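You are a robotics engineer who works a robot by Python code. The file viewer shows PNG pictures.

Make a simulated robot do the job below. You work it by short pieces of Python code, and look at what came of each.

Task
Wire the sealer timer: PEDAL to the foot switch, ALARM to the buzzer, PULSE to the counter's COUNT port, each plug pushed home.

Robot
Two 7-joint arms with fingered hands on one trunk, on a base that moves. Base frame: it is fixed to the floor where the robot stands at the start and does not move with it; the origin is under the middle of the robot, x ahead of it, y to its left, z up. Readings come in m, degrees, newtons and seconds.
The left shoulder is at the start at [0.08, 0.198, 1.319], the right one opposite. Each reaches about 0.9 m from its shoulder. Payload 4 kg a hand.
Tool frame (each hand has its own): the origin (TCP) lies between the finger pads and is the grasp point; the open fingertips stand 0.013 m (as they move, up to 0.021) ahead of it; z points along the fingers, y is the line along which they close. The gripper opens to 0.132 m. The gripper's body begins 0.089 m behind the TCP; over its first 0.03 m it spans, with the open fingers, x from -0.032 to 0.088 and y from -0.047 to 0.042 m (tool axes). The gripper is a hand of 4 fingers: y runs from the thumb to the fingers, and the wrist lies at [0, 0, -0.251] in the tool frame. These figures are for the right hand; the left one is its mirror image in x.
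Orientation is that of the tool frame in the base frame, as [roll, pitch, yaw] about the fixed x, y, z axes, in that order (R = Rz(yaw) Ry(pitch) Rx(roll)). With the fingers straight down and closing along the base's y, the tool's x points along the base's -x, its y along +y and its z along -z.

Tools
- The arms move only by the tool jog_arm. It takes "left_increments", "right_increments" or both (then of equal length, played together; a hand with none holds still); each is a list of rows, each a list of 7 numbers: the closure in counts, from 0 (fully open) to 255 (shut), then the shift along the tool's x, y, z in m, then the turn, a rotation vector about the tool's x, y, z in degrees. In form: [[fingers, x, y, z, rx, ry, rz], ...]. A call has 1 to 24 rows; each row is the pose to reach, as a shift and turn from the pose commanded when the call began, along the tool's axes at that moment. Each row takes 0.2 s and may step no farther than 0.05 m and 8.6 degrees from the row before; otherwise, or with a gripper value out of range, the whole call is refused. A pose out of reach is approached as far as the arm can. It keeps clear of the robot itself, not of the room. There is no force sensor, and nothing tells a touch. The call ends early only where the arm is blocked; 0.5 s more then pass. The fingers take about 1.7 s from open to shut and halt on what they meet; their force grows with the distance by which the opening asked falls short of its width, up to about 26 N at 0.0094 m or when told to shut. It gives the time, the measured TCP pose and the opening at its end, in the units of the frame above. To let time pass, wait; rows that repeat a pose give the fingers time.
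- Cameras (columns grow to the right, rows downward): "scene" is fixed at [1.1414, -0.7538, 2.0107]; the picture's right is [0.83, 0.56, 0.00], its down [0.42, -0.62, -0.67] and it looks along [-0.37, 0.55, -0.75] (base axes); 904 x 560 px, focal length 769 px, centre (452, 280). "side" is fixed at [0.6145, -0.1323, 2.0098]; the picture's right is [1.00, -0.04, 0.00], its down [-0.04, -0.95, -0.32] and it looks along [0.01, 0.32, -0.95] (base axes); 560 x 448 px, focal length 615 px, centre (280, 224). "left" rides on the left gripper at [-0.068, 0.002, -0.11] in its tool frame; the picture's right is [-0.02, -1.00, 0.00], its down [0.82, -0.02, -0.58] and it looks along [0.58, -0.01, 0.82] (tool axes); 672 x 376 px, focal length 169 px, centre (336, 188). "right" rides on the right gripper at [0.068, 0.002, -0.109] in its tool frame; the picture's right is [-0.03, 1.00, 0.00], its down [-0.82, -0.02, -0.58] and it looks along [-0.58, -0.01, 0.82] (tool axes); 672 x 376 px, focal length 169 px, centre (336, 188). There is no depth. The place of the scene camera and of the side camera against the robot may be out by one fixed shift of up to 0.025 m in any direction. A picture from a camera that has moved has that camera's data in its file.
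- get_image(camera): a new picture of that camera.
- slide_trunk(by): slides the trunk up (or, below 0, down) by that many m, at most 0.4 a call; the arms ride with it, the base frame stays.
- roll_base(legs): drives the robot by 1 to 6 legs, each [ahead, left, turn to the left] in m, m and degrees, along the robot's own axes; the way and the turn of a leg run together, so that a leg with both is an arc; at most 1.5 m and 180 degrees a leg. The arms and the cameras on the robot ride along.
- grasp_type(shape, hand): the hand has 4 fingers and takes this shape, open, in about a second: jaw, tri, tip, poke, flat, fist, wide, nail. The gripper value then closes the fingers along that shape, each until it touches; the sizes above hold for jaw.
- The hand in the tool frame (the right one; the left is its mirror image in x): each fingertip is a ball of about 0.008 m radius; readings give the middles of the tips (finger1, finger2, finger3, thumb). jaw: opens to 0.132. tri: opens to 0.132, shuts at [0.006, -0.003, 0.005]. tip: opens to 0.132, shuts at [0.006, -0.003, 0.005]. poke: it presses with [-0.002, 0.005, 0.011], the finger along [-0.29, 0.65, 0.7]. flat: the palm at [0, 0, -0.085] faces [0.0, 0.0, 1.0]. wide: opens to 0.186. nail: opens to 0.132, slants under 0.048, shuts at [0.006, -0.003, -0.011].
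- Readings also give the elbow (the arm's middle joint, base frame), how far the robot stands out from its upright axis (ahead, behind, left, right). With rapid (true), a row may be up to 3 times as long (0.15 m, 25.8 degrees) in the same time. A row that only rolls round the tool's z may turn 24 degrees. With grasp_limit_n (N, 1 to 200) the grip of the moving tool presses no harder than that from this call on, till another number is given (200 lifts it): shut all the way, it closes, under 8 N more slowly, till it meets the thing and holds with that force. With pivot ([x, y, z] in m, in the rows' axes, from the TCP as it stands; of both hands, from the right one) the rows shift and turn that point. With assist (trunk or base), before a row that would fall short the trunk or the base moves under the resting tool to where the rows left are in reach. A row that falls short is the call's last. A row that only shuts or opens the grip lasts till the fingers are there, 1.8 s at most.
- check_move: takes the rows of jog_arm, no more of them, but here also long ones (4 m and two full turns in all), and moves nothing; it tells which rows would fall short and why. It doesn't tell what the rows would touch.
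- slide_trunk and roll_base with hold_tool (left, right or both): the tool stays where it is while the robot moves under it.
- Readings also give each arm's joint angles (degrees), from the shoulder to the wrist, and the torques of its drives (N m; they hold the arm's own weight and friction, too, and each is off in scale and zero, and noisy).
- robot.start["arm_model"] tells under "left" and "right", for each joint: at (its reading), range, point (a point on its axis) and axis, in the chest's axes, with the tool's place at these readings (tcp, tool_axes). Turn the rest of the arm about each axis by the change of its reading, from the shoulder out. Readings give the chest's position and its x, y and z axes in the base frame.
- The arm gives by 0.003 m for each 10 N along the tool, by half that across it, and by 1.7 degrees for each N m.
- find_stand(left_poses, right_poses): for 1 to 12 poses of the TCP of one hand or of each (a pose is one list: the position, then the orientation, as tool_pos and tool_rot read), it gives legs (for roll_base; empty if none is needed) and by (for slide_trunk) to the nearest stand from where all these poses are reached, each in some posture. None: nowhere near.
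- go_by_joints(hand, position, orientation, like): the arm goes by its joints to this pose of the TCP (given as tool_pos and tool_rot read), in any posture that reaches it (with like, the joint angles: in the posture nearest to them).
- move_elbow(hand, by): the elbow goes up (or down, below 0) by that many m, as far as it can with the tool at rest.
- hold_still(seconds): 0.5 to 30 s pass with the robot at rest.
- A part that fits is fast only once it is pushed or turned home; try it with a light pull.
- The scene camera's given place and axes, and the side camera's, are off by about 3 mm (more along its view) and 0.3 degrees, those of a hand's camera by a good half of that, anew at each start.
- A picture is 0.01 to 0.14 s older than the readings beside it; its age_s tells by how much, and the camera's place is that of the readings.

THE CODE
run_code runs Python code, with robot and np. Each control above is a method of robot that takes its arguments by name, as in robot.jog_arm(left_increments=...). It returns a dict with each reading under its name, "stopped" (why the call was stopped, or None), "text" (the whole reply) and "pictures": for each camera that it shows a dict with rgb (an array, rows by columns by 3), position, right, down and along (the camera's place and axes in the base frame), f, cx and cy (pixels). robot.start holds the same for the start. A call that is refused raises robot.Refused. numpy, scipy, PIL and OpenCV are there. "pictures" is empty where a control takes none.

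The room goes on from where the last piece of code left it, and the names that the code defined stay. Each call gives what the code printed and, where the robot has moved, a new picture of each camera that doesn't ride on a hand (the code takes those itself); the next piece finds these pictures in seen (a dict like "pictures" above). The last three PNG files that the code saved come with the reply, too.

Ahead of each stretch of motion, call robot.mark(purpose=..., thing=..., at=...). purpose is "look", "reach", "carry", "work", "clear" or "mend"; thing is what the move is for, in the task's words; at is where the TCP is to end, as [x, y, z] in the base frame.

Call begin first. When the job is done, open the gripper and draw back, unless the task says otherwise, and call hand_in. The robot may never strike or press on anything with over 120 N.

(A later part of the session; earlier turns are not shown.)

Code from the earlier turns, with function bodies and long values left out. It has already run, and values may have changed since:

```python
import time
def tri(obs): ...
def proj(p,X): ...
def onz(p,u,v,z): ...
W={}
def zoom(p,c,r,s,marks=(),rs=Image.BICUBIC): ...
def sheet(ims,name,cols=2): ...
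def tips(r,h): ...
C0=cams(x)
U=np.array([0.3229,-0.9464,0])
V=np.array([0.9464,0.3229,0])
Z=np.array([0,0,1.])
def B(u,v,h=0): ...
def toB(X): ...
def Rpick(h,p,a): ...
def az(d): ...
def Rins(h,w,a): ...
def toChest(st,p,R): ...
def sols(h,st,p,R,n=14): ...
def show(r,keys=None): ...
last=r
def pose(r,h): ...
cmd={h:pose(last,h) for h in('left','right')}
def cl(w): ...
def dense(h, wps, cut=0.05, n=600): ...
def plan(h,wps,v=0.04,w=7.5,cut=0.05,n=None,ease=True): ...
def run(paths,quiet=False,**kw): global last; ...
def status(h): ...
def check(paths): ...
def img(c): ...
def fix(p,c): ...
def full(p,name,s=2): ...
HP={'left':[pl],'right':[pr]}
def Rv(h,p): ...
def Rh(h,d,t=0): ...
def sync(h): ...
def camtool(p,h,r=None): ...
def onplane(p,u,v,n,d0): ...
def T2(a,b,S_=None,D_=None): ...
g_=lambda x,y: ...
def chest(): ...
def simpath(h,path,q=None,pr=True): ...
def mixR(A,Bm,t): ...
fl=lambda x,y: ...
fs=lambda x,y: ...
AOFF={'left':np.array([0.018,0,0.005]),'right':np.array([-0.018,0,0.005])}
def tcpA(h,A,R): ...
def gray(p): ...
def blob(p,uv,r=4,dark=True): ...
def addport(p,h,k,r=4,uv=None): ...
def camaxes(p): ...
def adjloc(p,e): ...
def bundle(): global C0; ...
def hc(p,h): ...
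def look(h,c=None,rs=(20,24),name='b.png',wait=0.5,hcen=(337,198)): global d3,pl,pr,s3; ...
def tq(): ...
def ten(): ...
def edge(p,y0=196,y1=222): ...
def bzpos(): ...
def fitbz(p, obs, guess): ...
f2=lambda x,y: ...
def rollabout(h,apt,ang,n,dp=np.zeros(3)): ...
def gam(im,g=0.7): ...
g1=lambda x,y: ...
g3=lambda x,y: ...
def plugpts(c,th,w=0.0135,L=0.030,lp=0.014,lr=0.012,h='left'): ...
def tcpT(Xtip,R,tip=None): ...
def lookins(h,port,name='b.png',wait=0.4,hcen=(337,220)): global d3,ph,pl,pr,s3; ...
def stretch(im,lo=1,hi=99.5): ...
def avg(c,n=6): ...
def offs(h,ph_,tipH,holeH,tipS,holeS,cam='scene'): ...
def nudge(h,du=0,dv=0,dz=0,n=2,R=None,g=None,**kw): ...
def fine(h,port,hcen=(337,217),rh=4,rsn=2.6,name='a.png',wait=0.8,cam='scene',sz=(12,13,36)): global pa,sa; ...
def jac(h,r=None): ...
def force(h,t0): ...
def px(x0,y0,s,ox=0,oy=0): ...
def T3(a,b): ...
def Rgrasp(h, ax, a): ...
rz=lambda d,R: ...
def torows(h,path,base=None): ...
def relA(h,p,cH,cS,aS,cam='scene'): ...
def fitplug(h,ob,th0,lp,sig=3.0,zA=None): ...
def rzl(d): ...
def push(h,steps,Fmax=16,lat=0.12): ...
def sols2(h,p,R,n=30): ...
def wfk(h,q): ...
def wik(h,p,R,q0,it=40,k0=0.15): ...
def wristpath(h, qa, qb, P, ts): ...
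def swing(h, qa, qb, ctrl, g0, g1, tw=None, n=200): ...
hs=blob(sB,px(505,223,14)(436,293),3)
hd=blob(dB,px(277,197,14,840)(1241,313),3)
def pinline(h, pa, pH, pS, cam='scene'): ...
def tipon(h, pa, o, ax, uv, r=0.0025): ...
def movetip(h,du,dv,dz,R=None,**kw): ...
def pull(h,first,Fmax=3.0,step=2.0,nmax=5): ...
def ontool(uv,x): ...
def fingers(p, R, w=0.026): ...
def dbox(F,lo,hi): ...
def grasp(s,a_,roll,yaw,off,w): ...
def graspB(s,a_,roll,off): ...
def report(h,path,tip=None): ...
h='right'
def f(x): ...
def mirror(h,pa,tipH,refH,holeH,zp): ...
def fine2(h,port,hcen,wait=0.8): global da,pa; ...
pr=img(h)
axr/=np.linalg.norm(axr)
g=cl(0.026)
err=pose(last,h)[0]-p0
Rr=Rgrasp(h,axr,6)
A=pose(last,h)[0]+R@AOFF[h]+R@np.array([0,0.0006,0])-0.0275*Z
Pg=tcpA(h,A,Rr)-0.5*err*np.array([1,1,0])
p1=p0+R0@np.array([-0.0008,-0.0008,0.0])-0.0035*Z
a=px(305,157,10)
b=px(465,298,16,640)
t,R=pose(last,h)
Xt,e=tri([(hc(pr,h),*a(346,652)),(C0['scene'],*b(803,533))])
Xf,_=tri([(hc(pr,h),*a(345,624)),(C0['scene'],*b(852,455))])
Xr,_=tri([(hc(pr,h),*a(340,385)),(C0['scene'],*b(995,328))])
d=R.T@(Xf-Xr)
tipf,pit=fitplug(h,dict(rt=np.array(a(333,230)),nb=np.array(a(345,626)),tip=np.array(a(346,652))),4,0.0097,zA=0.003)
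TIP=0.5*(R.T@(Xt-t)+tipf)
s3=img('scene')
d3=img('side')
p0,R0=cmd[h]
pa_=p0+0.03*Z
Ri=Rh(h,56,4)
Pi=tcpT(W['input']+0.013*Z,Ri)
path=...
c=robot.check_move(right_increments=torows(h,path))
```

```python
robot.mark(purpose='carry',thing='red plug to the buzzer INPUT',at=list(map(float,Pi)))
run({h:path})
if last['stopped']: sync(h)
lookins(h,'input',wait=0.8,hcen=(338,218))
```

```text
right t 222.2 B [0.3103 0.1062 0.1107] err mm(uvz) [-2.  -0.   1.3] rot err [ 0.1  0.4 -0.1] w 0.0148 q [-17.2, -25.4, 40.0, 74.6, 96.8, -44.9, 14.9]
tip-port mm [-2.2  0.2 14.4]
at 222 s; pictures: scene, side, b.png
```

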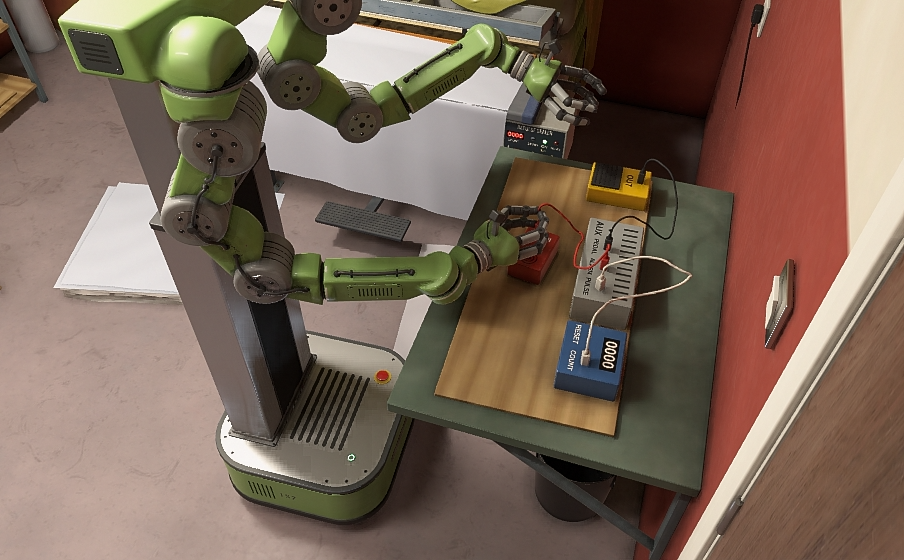

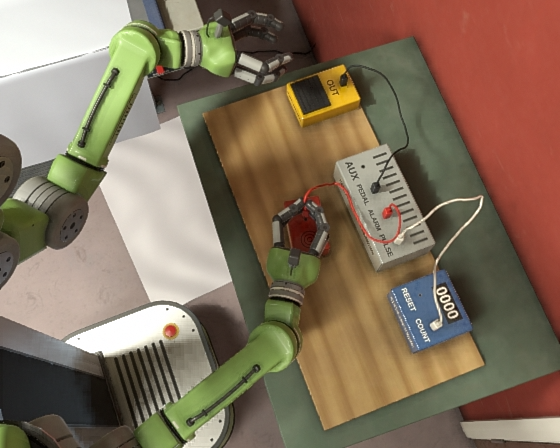

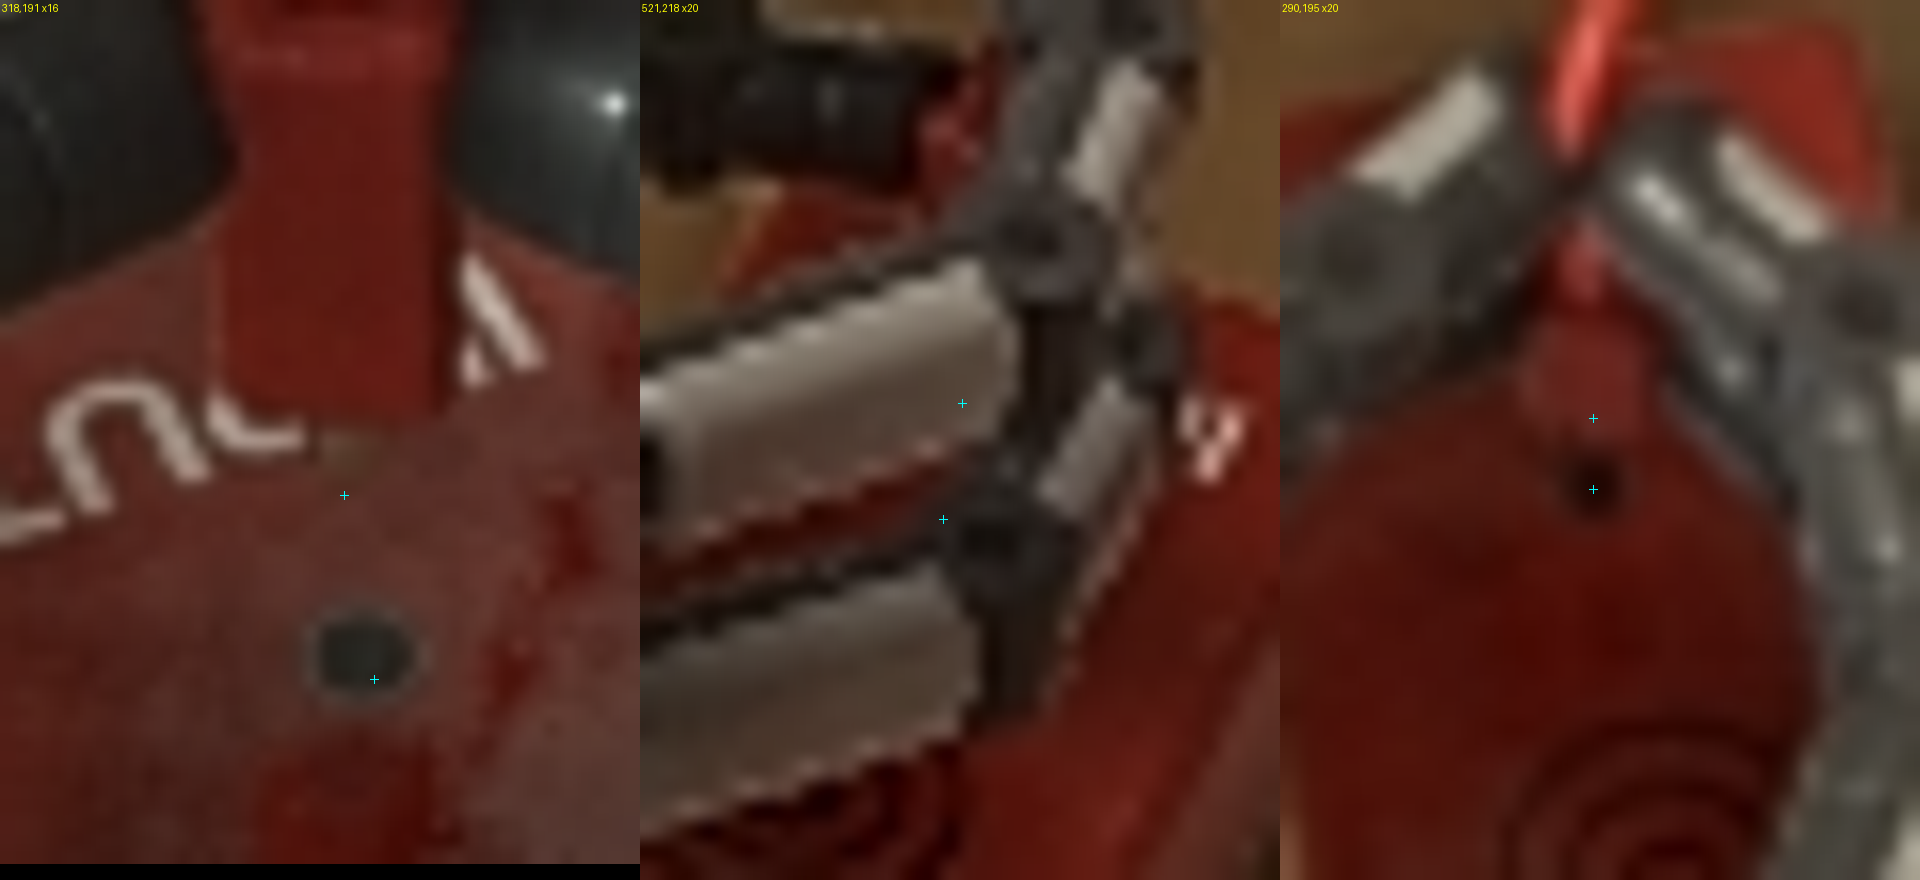

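```python
def avg(c,n=5):
    ps=[img(c) for i in range(n)];p=dict(ps[-1]);p['rgb']=np.mean([np.asarray(x['rgb'],float) for x in ps],0);return p
def zs(p,c,r,s,marks=(),lo=2,hi=92,ch=None):
    a=np.asarray(p['rgb'],float);x0,y0=int(round(c[0]-r[0])),int(round(c[1]-r[1]));w=a[y0:y0+2*r[1],x0:x0+2*r[0]]
    l=np.percentile(w,lo,axis=(0,1));u=np.percentile(w,hi,axis=(0,1));p2=dict(p);p2['rgb']=np.clip((a-l)/(u-l+1e-6)*255,0,255);return zoom(p2,c,r,s,marks)
pa=avg(h);da=avg('side')
sheet([zs(pa,(339,213),(16,30),15),zs(da,(305,213),(12,12),37,[proj(C0['side'],W['input'])],hi=75)],'a.png',2)
print(last['right_fingertips'])
```

```text
[[0.0182, 0.0045, 0.0005], [-0.0184, 0.0113, 0.0035], [-0.0182, -0.0107, 0.0033], [0.0193, -0.0091, 0.0018]]
at 222 s; pictures: a.png
```

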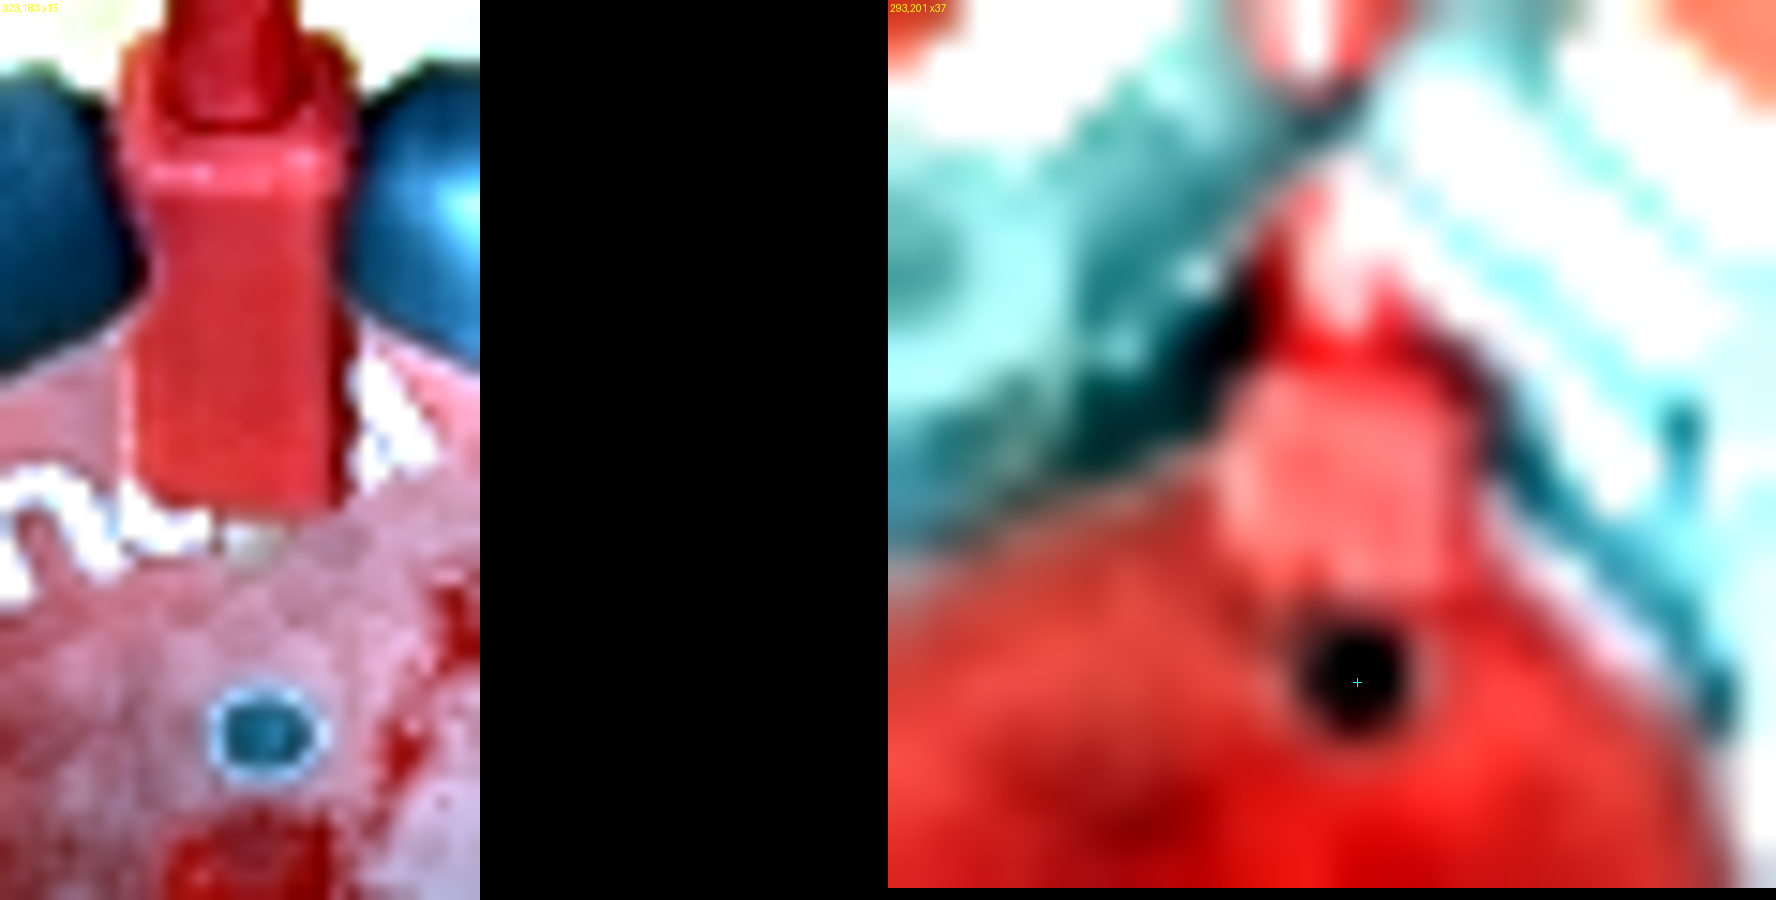

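```python
a=px(323,183,15);b=px(293,201,37,888);t,R=pose(last,h);q=hc(pa,h)
Xn,e1=tri([(q,*a(240,508)),(C0['side'],*b(1345,598))]);Xr,e2=tri([(q,*a(238,175)),(C0['side'],*b(1358,372))])
Hs,e3=tri([(q,*a(266,735)),(C0['side'],*b(1355,682))])
d=Xn-Xr;print(np.round(toB(Xn),4),np.round(toB(Xr),4),np.round(toB(Hs),4),np.round([e1[0],e2[0],e3[0]],4),np.linalg.norm(d));d/=np.linalg.norm(d);print(np.round([d@U,d@V,d[2]],3),np.round(R.T@d,3))
tipS=Xn+0.0062*az(56)+d*0.0102
print('tip-hole (fwd,right,up) mm',np.round(1e3*np.array([(tipS-Hs)@az(56),(tipS-Hs)@az(-34),(tipS-Hs)[2]]),1),'tool',np.round(R.T@(tipS-t),4))
tipf,pit=fitplug(h,dict(nb=np.array(a(240,508)),tip=np.array(a(252,560)),fr=np.array(a(238,35))),6,0.0097,zA=0.004)
Hh=onz(q,*a(266,735),W['input'][2]);Bb=onz(q,*a(252,530),(t+R@np.array([-0.0475,0,0.006]))[2]);print('by height',np.round(1e3*np.array([(Bb-Hh)@az(56),(Bb-Hh)@az(-34),(Bb-Hh)[2]]),1))
```

```text
[0.3161 0.1027 0.078 ] [0.3122 0.1048 0.0989] [0.3124 0.1063 0.0506] [0.0007 0.     0.0003] 0.02138463545794928
[ 0.184 -0.097 -0.978] [-0.989  0.02  -0.145]
tip-hole (fwd,right,up) mm [-1.  -0.7 17.5] tool [-0.0427  0.0005  0.    ]
centre [-0.0265  0.0005  0.0059] pitch 7.3 tip [-0.051   0.0005  0.0091] [ 0.9  2.9 -0.7 -1.5 -0.2 -1.1  0.4  0.8]
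by height [ 3.4 -0.7 16.4]
at 222 s; pictures: none, as the robot has not moved
```

```python
def fr_(X): return np.round(1e3*np.array([X@az(56),X@az(-34),X[2]]),1)
Hd=onz(C0['side'],*b(1355,682),W['input'][2])
for nm,uv,x in(('bottom',b(1345,598),-0.0412),('top',b(1358,372),-0.0122)):
    X=onz(C0['side'],*uv,(t+R@np.array([x,0,-0.001]))[2]);print(nm,fr_(X-Hd),'tool',np.round(R.T@(X-t),4))
print('hole by hand cam vs side',fr_(Hh-Hd))
tp=tips(last,h);print('A',fr_(0.5*(tp[1]+tp[2])-Hd))
sheet([zoom(da,(305,208),(16,16),26,[proj(C0['side'],x) for x in tp]),zs(pa,(339,200),(22,40),10,lo=2,hi=85)],'a.png',2)
```

```text
bottom [-3.6 -0.7 23.2] tool [-0.0412  0.0007 -0.0013]
top [-1.9 -1.6 52.1] tool [-0.0122 -0.0001 -0.0014]
hole by hand cam vs side [ 1.7 -0.5  0. ]
A [ 2.5 -1.2 45.8]
at 222 s; pictures: a.png
```

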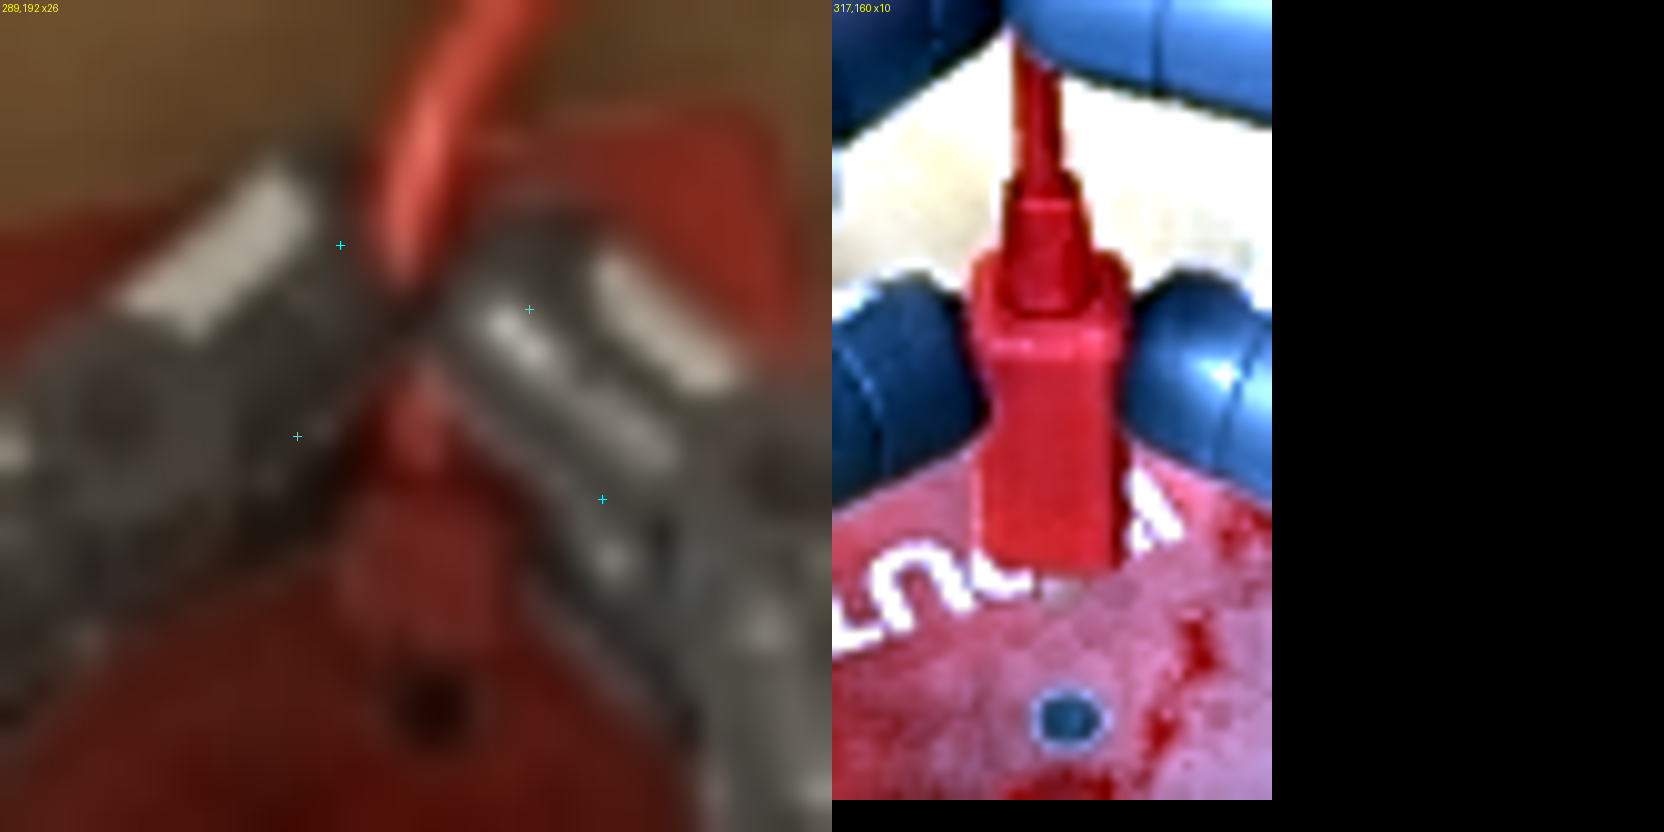

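```python
TIP=np.array([-0.051,0.0005,0.0065])
dd=-3.0*az(56)+0.7*az(-34)
robot.mark(purpose='carry',thing='red plug to the buzzer INPUT',at=list(map(float,cmd[h][0]+1e-3*dd-0.010*Z)))
nudge(h,dd@U,dd@V,-10,n=3)
def fine3(h,port,hcen,wait=0.8):
    global pa,da
    time.sleep(wait);pa=avg(h,3);da=avg('side',3);HP[h].append(pa)
    sheet([zs(pa,hcen,(12,14),30,[proj(hc(pa,h),W[port])],hi=90),zs(da,proj(C0['side'],W[port]+0.012*Z),(12,14),30,[proj(C0['side'],W[port])],hi=75)],'a.png',2)
fine3(h,'input',(339,220))
```

```text
right t 223.2 B [0.3138 0.1047 0.1005] err mm(uvz) [-1.4 -0.5  1.1] rot err [ 0.2  0.3 -0.1] w 0.0147 q [-16.9, -24.8, 38.3, 74.2, 98.7, -45.2, 12.5]
at 223 s; pictures: scene, side, a.png
```

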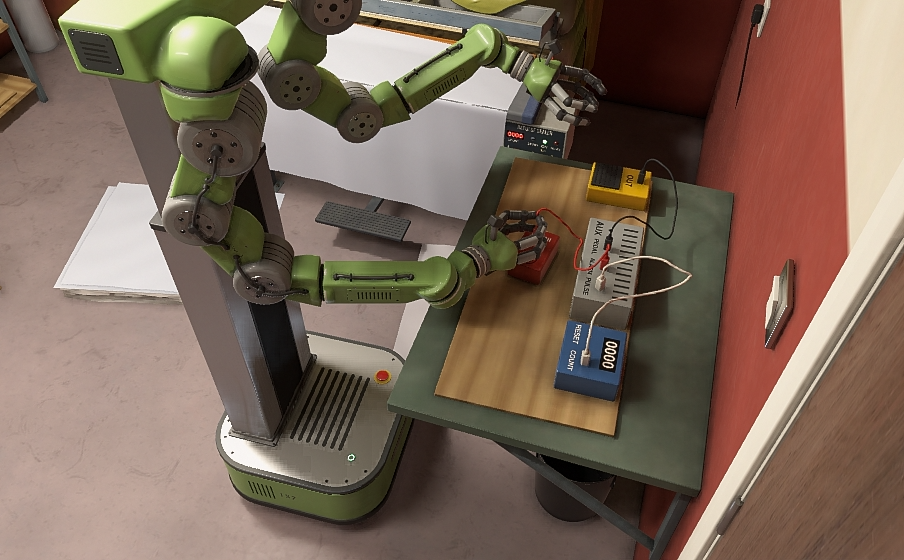

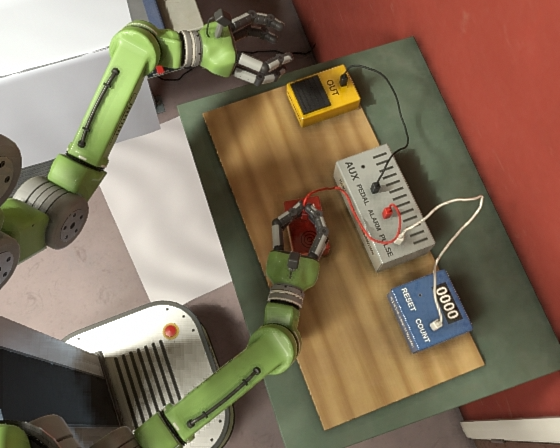

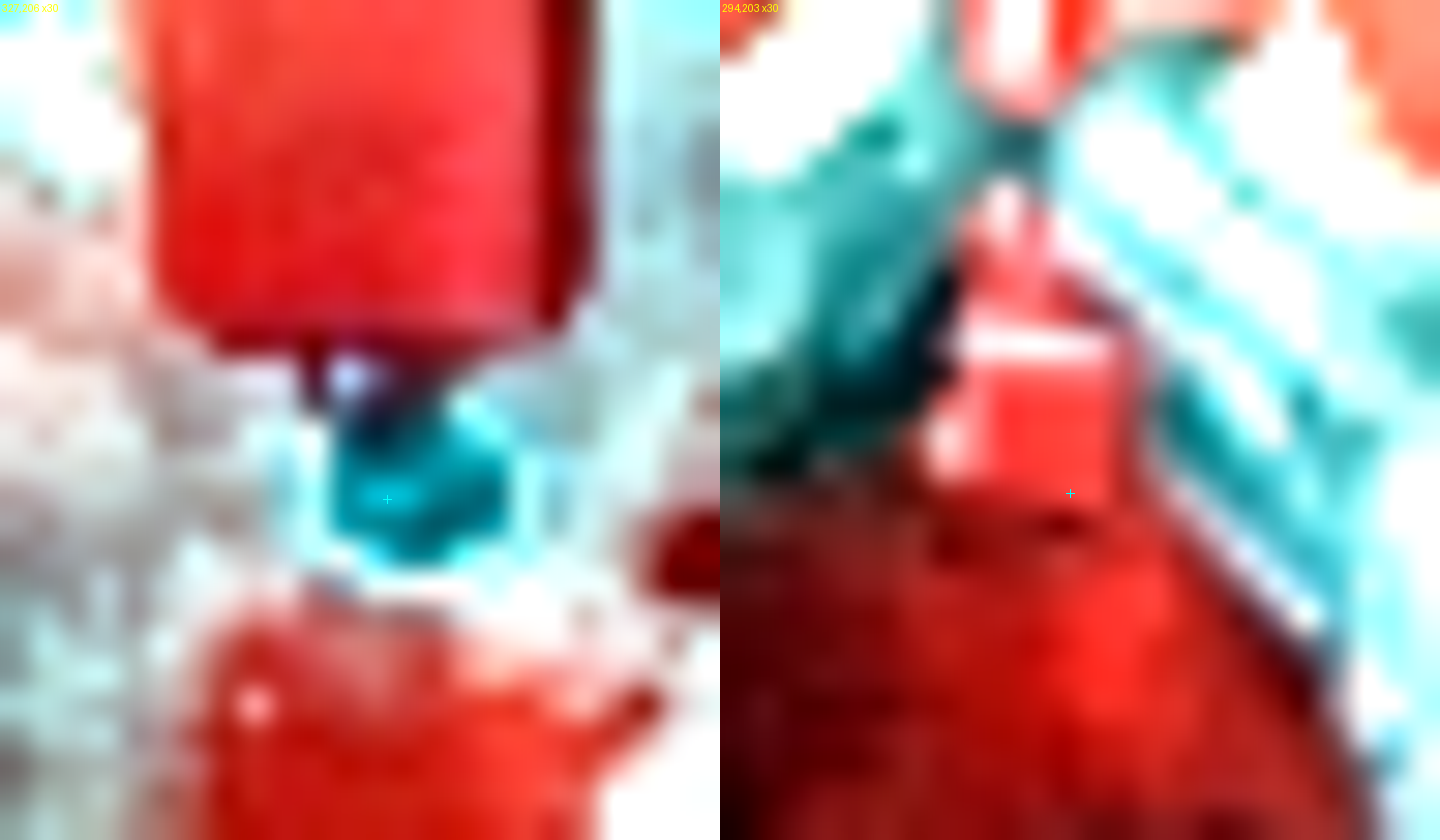

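```python
robot.mark(purpose='work',thing='red plug into the buzzer INPUT',at=list(map(float,cmd[h][0]-0.013*Z)))
T0=np.array(last['right_joint torques'])
p0,R0=cmd[h];d_=1.4e-3*az(-34)
run({h:[(p0+d_-1e-3*z*Z,R0,255) for z in (0.5,2.5,5,7.5)]})
print(force(h,T0));fine3(h,'input',(339,220),0.4)
```

```text
right t 224.3 B [0.3141 0.1048 0.0942] err mm(uvz) [-1.9 -1.5  2.3] rot err [ 0.2  0.4 -0.1] w 0.0147 q [-16.7, -24.0, 37.3, 73.6, 100.0, -45.4, 11.1]
[-1.2  1.1 -3.4]
at 225 s; pictures: scene, side, a.png
```

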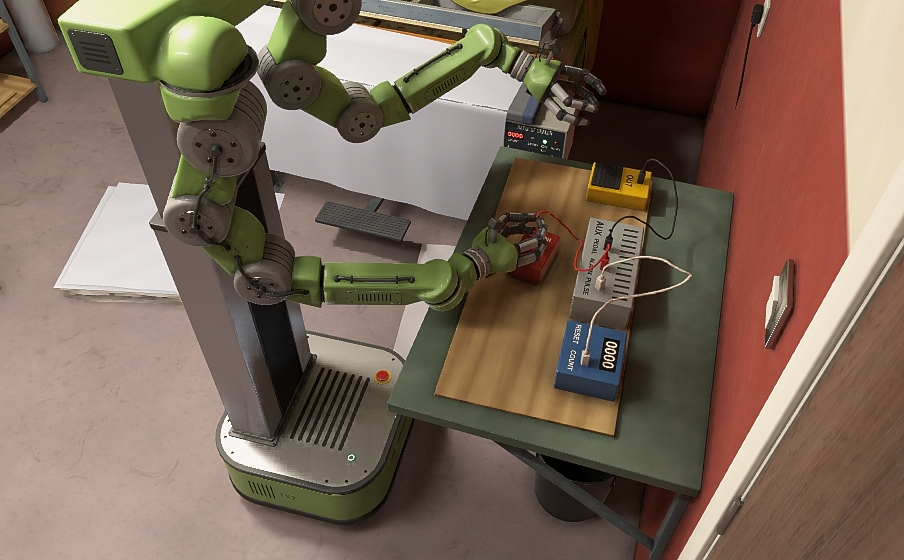

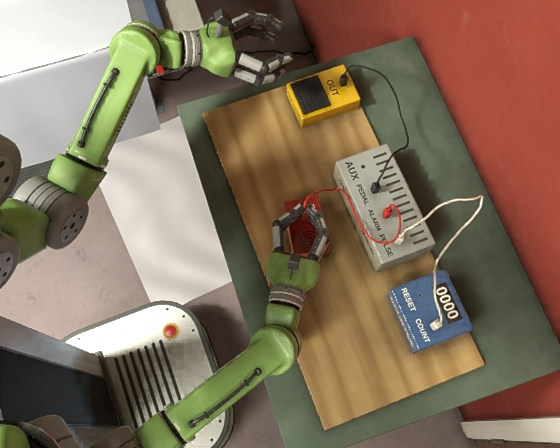

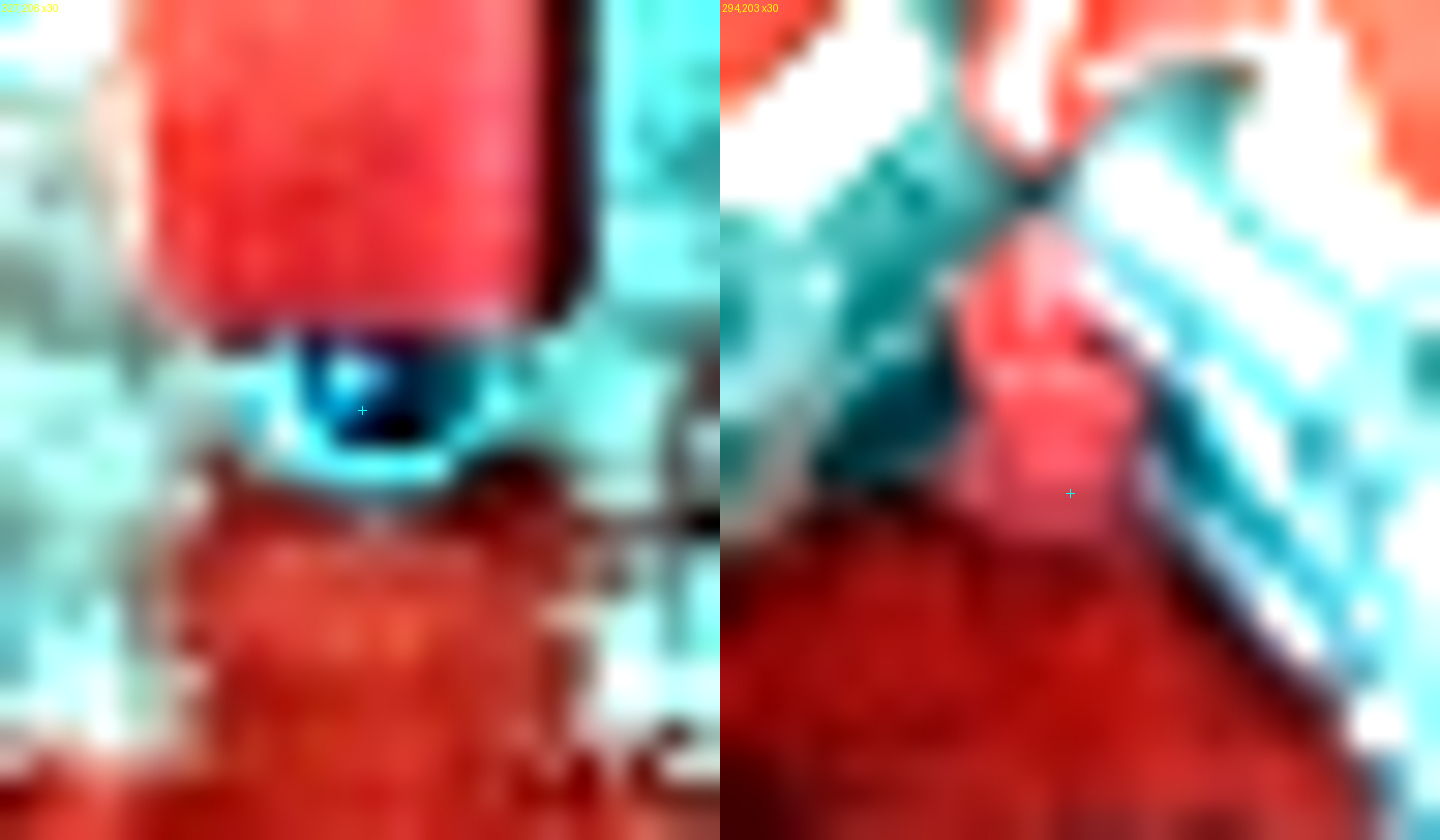

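```python
push(h,[8,6,5,5,4],Fmax=20)
time.sleep(0.5);pa=avg(h,3);HP[h].append(pa)
sheet([zs(q,(342,226),(26,28),13,[proj(hc(q,h),W['input'])],hi=95) for q in HP[h][-2:]],'a.png',2)
```

```text
cmd h 0.0839 meas [0.3146 0.1055 0.0911] F [ -1.5   3.  -11.6]
cmd h 0.0779 meas [0.3145 0.1057 0.0854] F [ -2.2   2.7 -14.4]
cmd h 0.0729 meas [0.3148 0.1059 0.0849] F [ -1.2   3.5 -21. ]
at 227 s; pictures: scene, side, a.png
```

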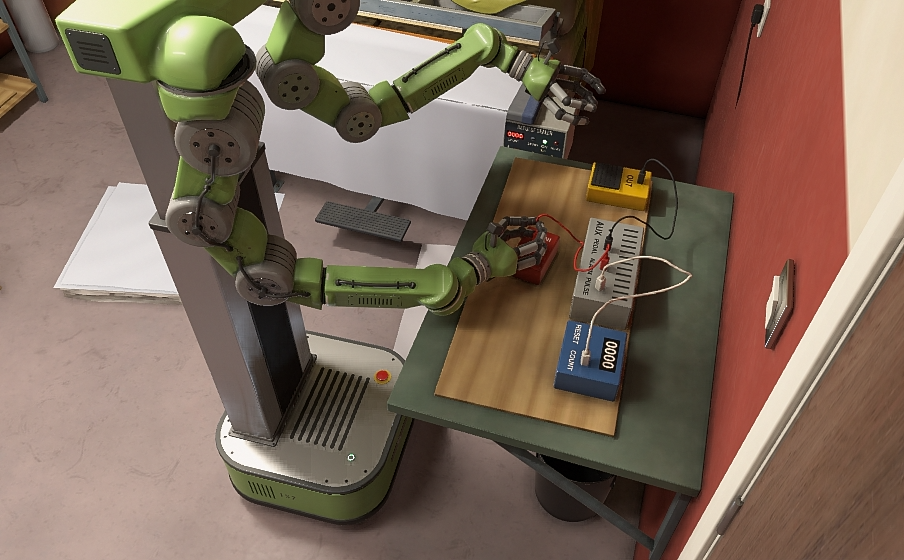

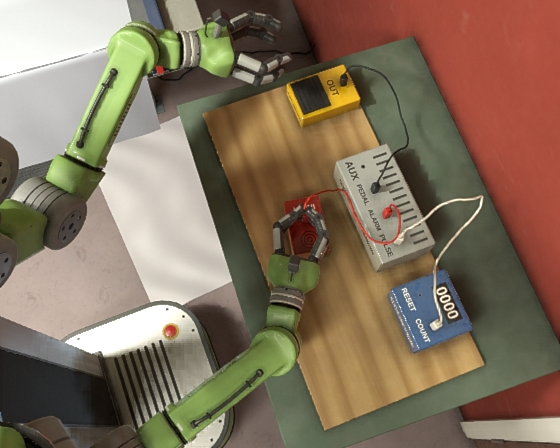

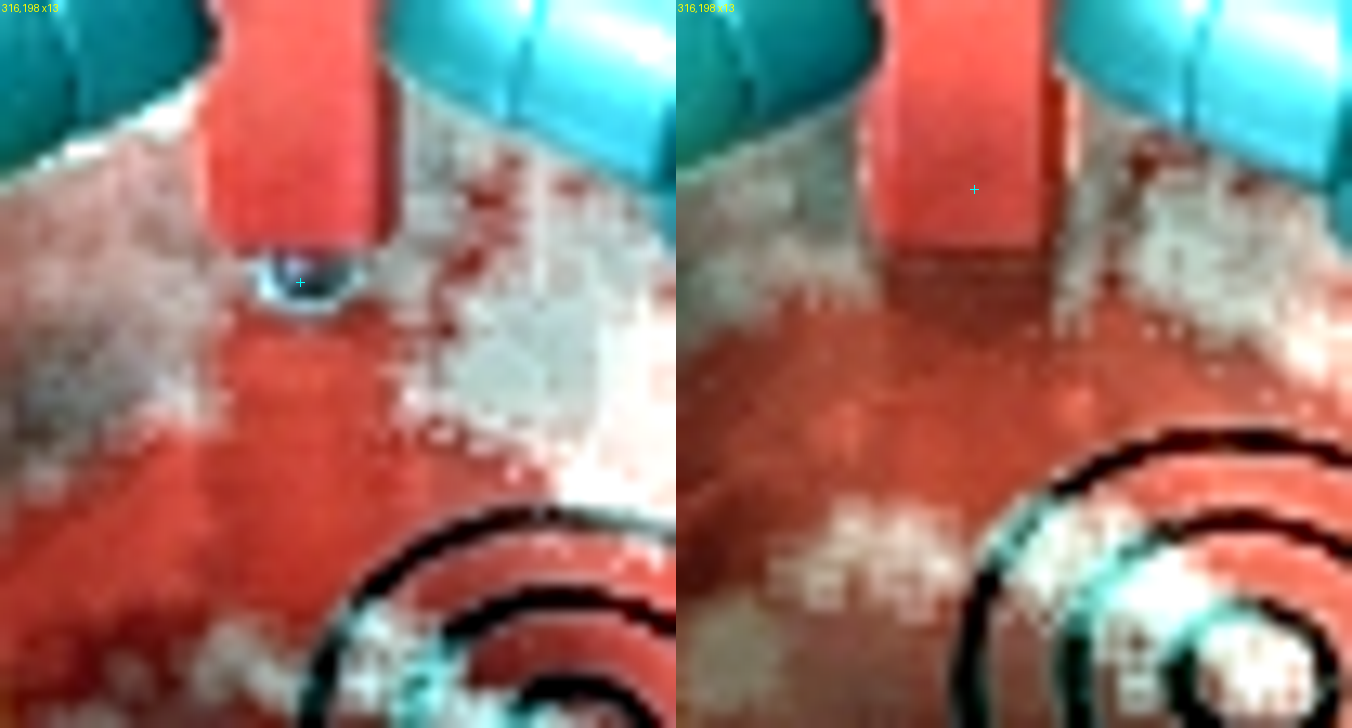

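```python
robot.mark(purpose='work',thing='red plug in INPUT (light pull)',at=list(map(float,pose(last,h)[0])))
pull(h,10.5,Fmax=2.0,nmax=3,step=1.8)
time.sleep(1.0);pa=avg(h,3);HP[h].append(pa)
sheet([zs(q,(342,226),(26,28),13,[proj(hc(q,h),W['input'])],hi=95) for q in HP[h][-2:]],'a.png',2)
```

```text
cmd h 0.0834 meas [0.3147 0.1061 0.0857] F [-1.2  2.3 -6.7] chest z 1.3198
cmd h 0.087 meas [0.3142 0.1051 0.087 ] F [-0.6 -1.5  2.2] chest z 1.3213
at 229 s; pictures: scene, side, a.png
```

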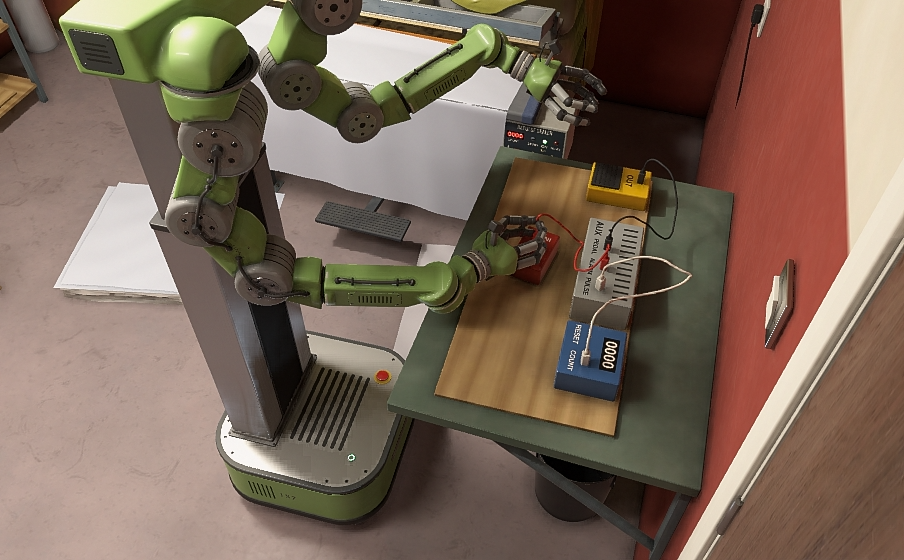

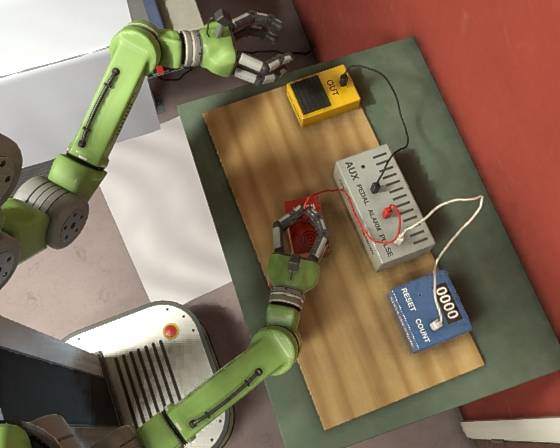

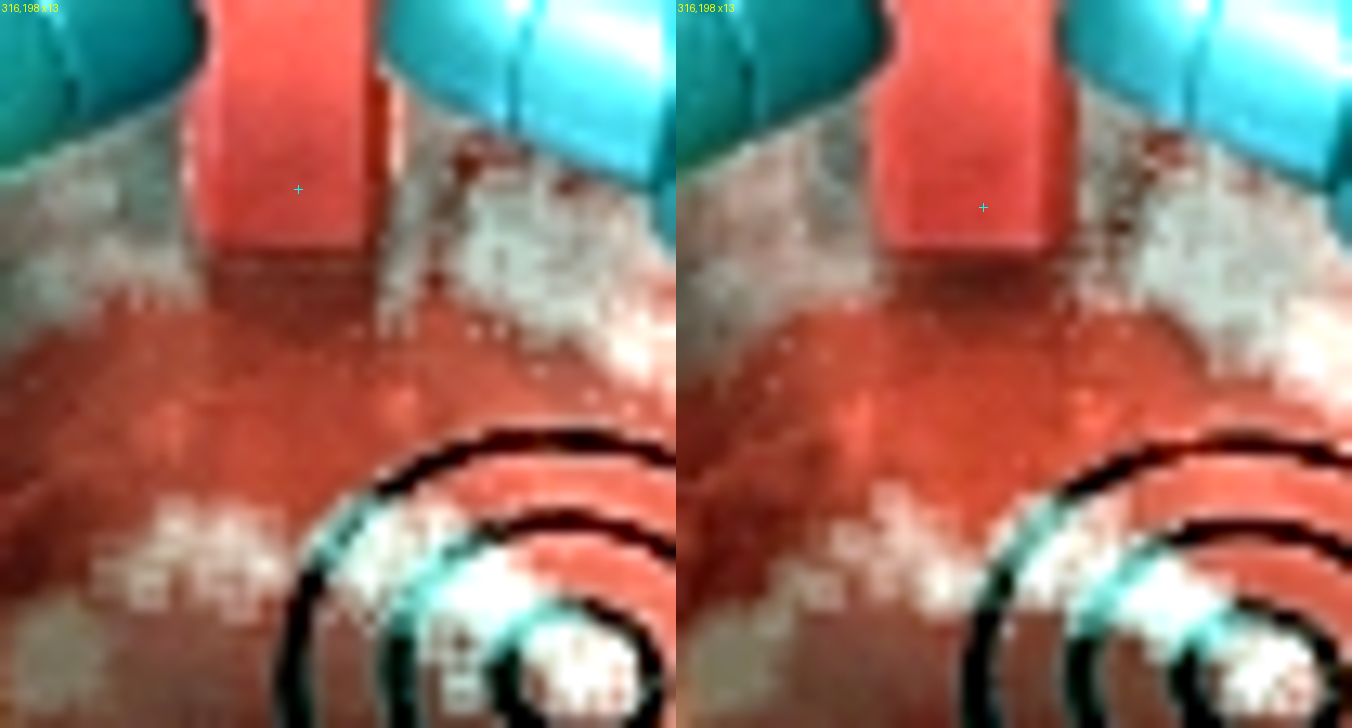

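```python
nudge(h,0,0,2.5,n=2);print(force(h,T0))
time.sleep(1.0);pa=avg(h,3);HP[h].append(pa)
sheet([zs(q,(342,226),(26,28),13,[proj(hc(q,h),W['input'])],hi=95) for q in HP[h][-2:]],'a.png',2)
```

```text
right t 229.3 B [0.3149 0.1048 0.0885] err mm(uvz) [-1.6 -0.7 -1. ] rot err [ 0.3  0.1 -0.1] w 0.0145 q [-16.6, -23.4, 36.4, 73.2, 100.5, -45.5, 10.4]
[-1.1  0.7  5.7]
at 229 s; pictures: scene, side, a.png
```

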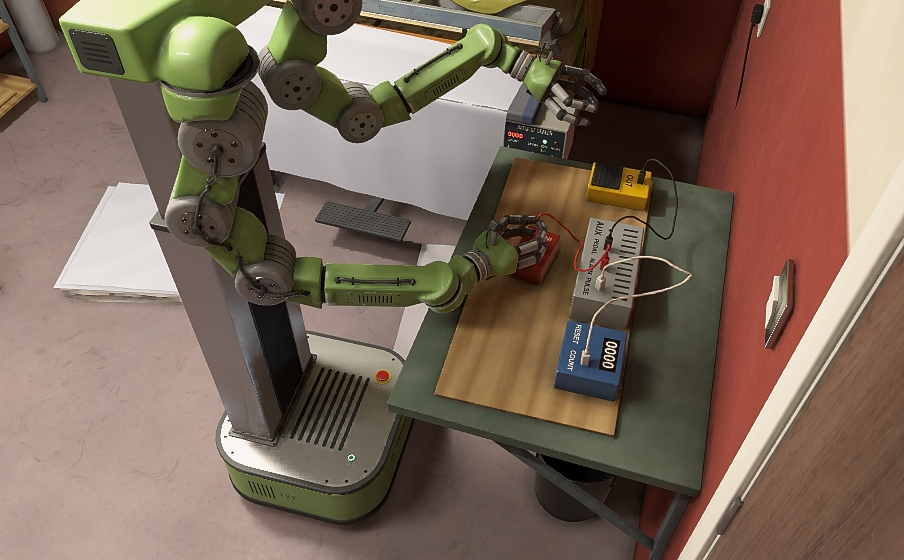

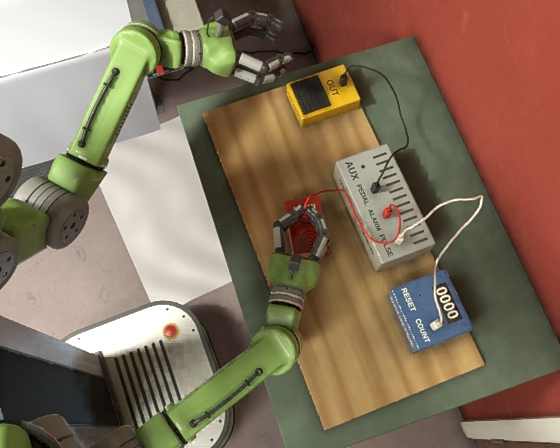

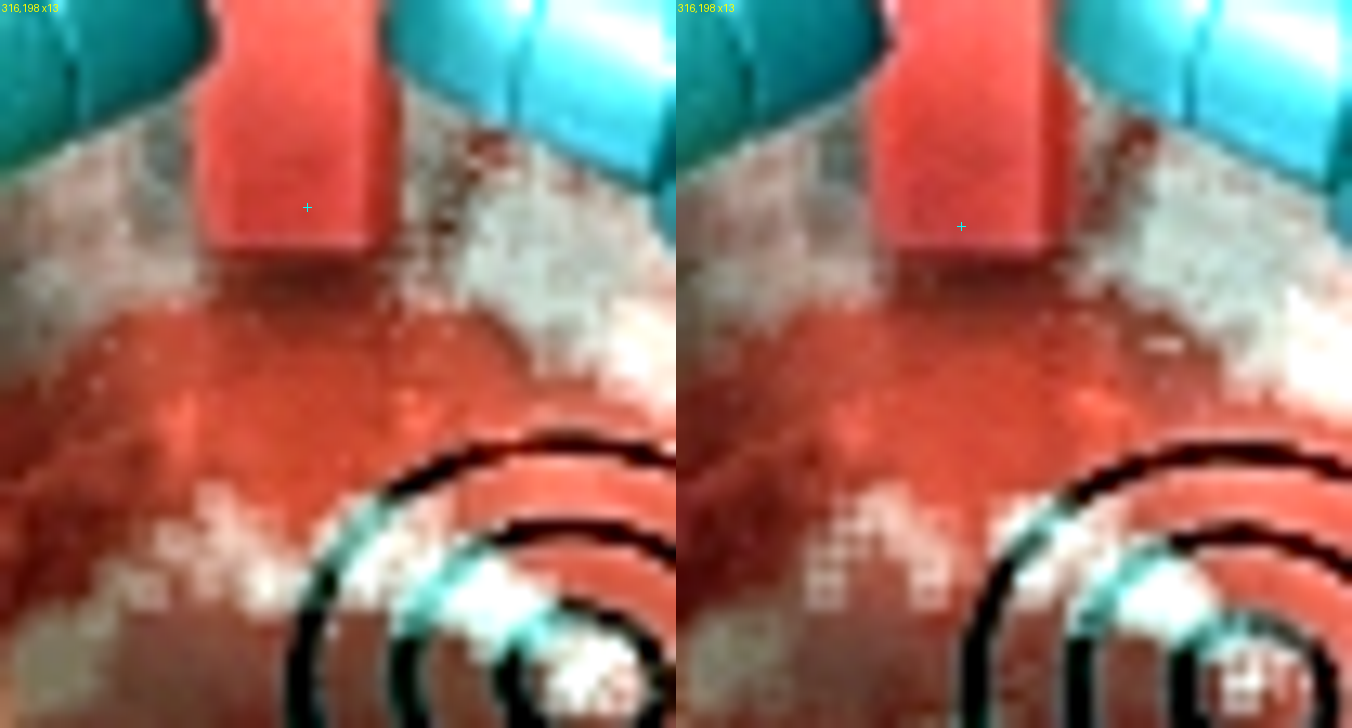

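```python
p0,R0=cmd[h];g=cl(0.028);p1=p0-0.006*Z
robot.mark(purpose='clear',thing='red plug in the buzzer INPUT',at=list(map(float,p1-0.06*R0[:,2]+0.01*Z)))
run({h:[(p0-0.003*Z,R0,255),(p1,R0,255),(p1,R0,255),(p1,R0,g)]})
time.sleep(0.6);pa=avg(h,3);HP[h].append(pa);d3=img('side')
sheet([zs(q,(342,226),(26,28),13,[proj(hc(q,h),W['input'])],hi=95) for q in (HP[h][-4],HP[h][-1])],'a.png',2)
sheet([zoom(pa,(337,150),(90,90),5),zoom(d3,proj(C0['side'],W['input']+0.05*Z),(45,45),10)],'b.png',2)
```

```text
right t 231.0 B [0.3147 0.1052 0.0844] err mm(uvz) [-1.8 -0.3  0.9] rot err [ 0.3  0.2 -0.2] w 0.028 q [-16.5, -22.8, 35.5, 72.8, 101.5, -45.5, 9.1]
at 231 s; pictures: scene, side, a.png, b.png
```

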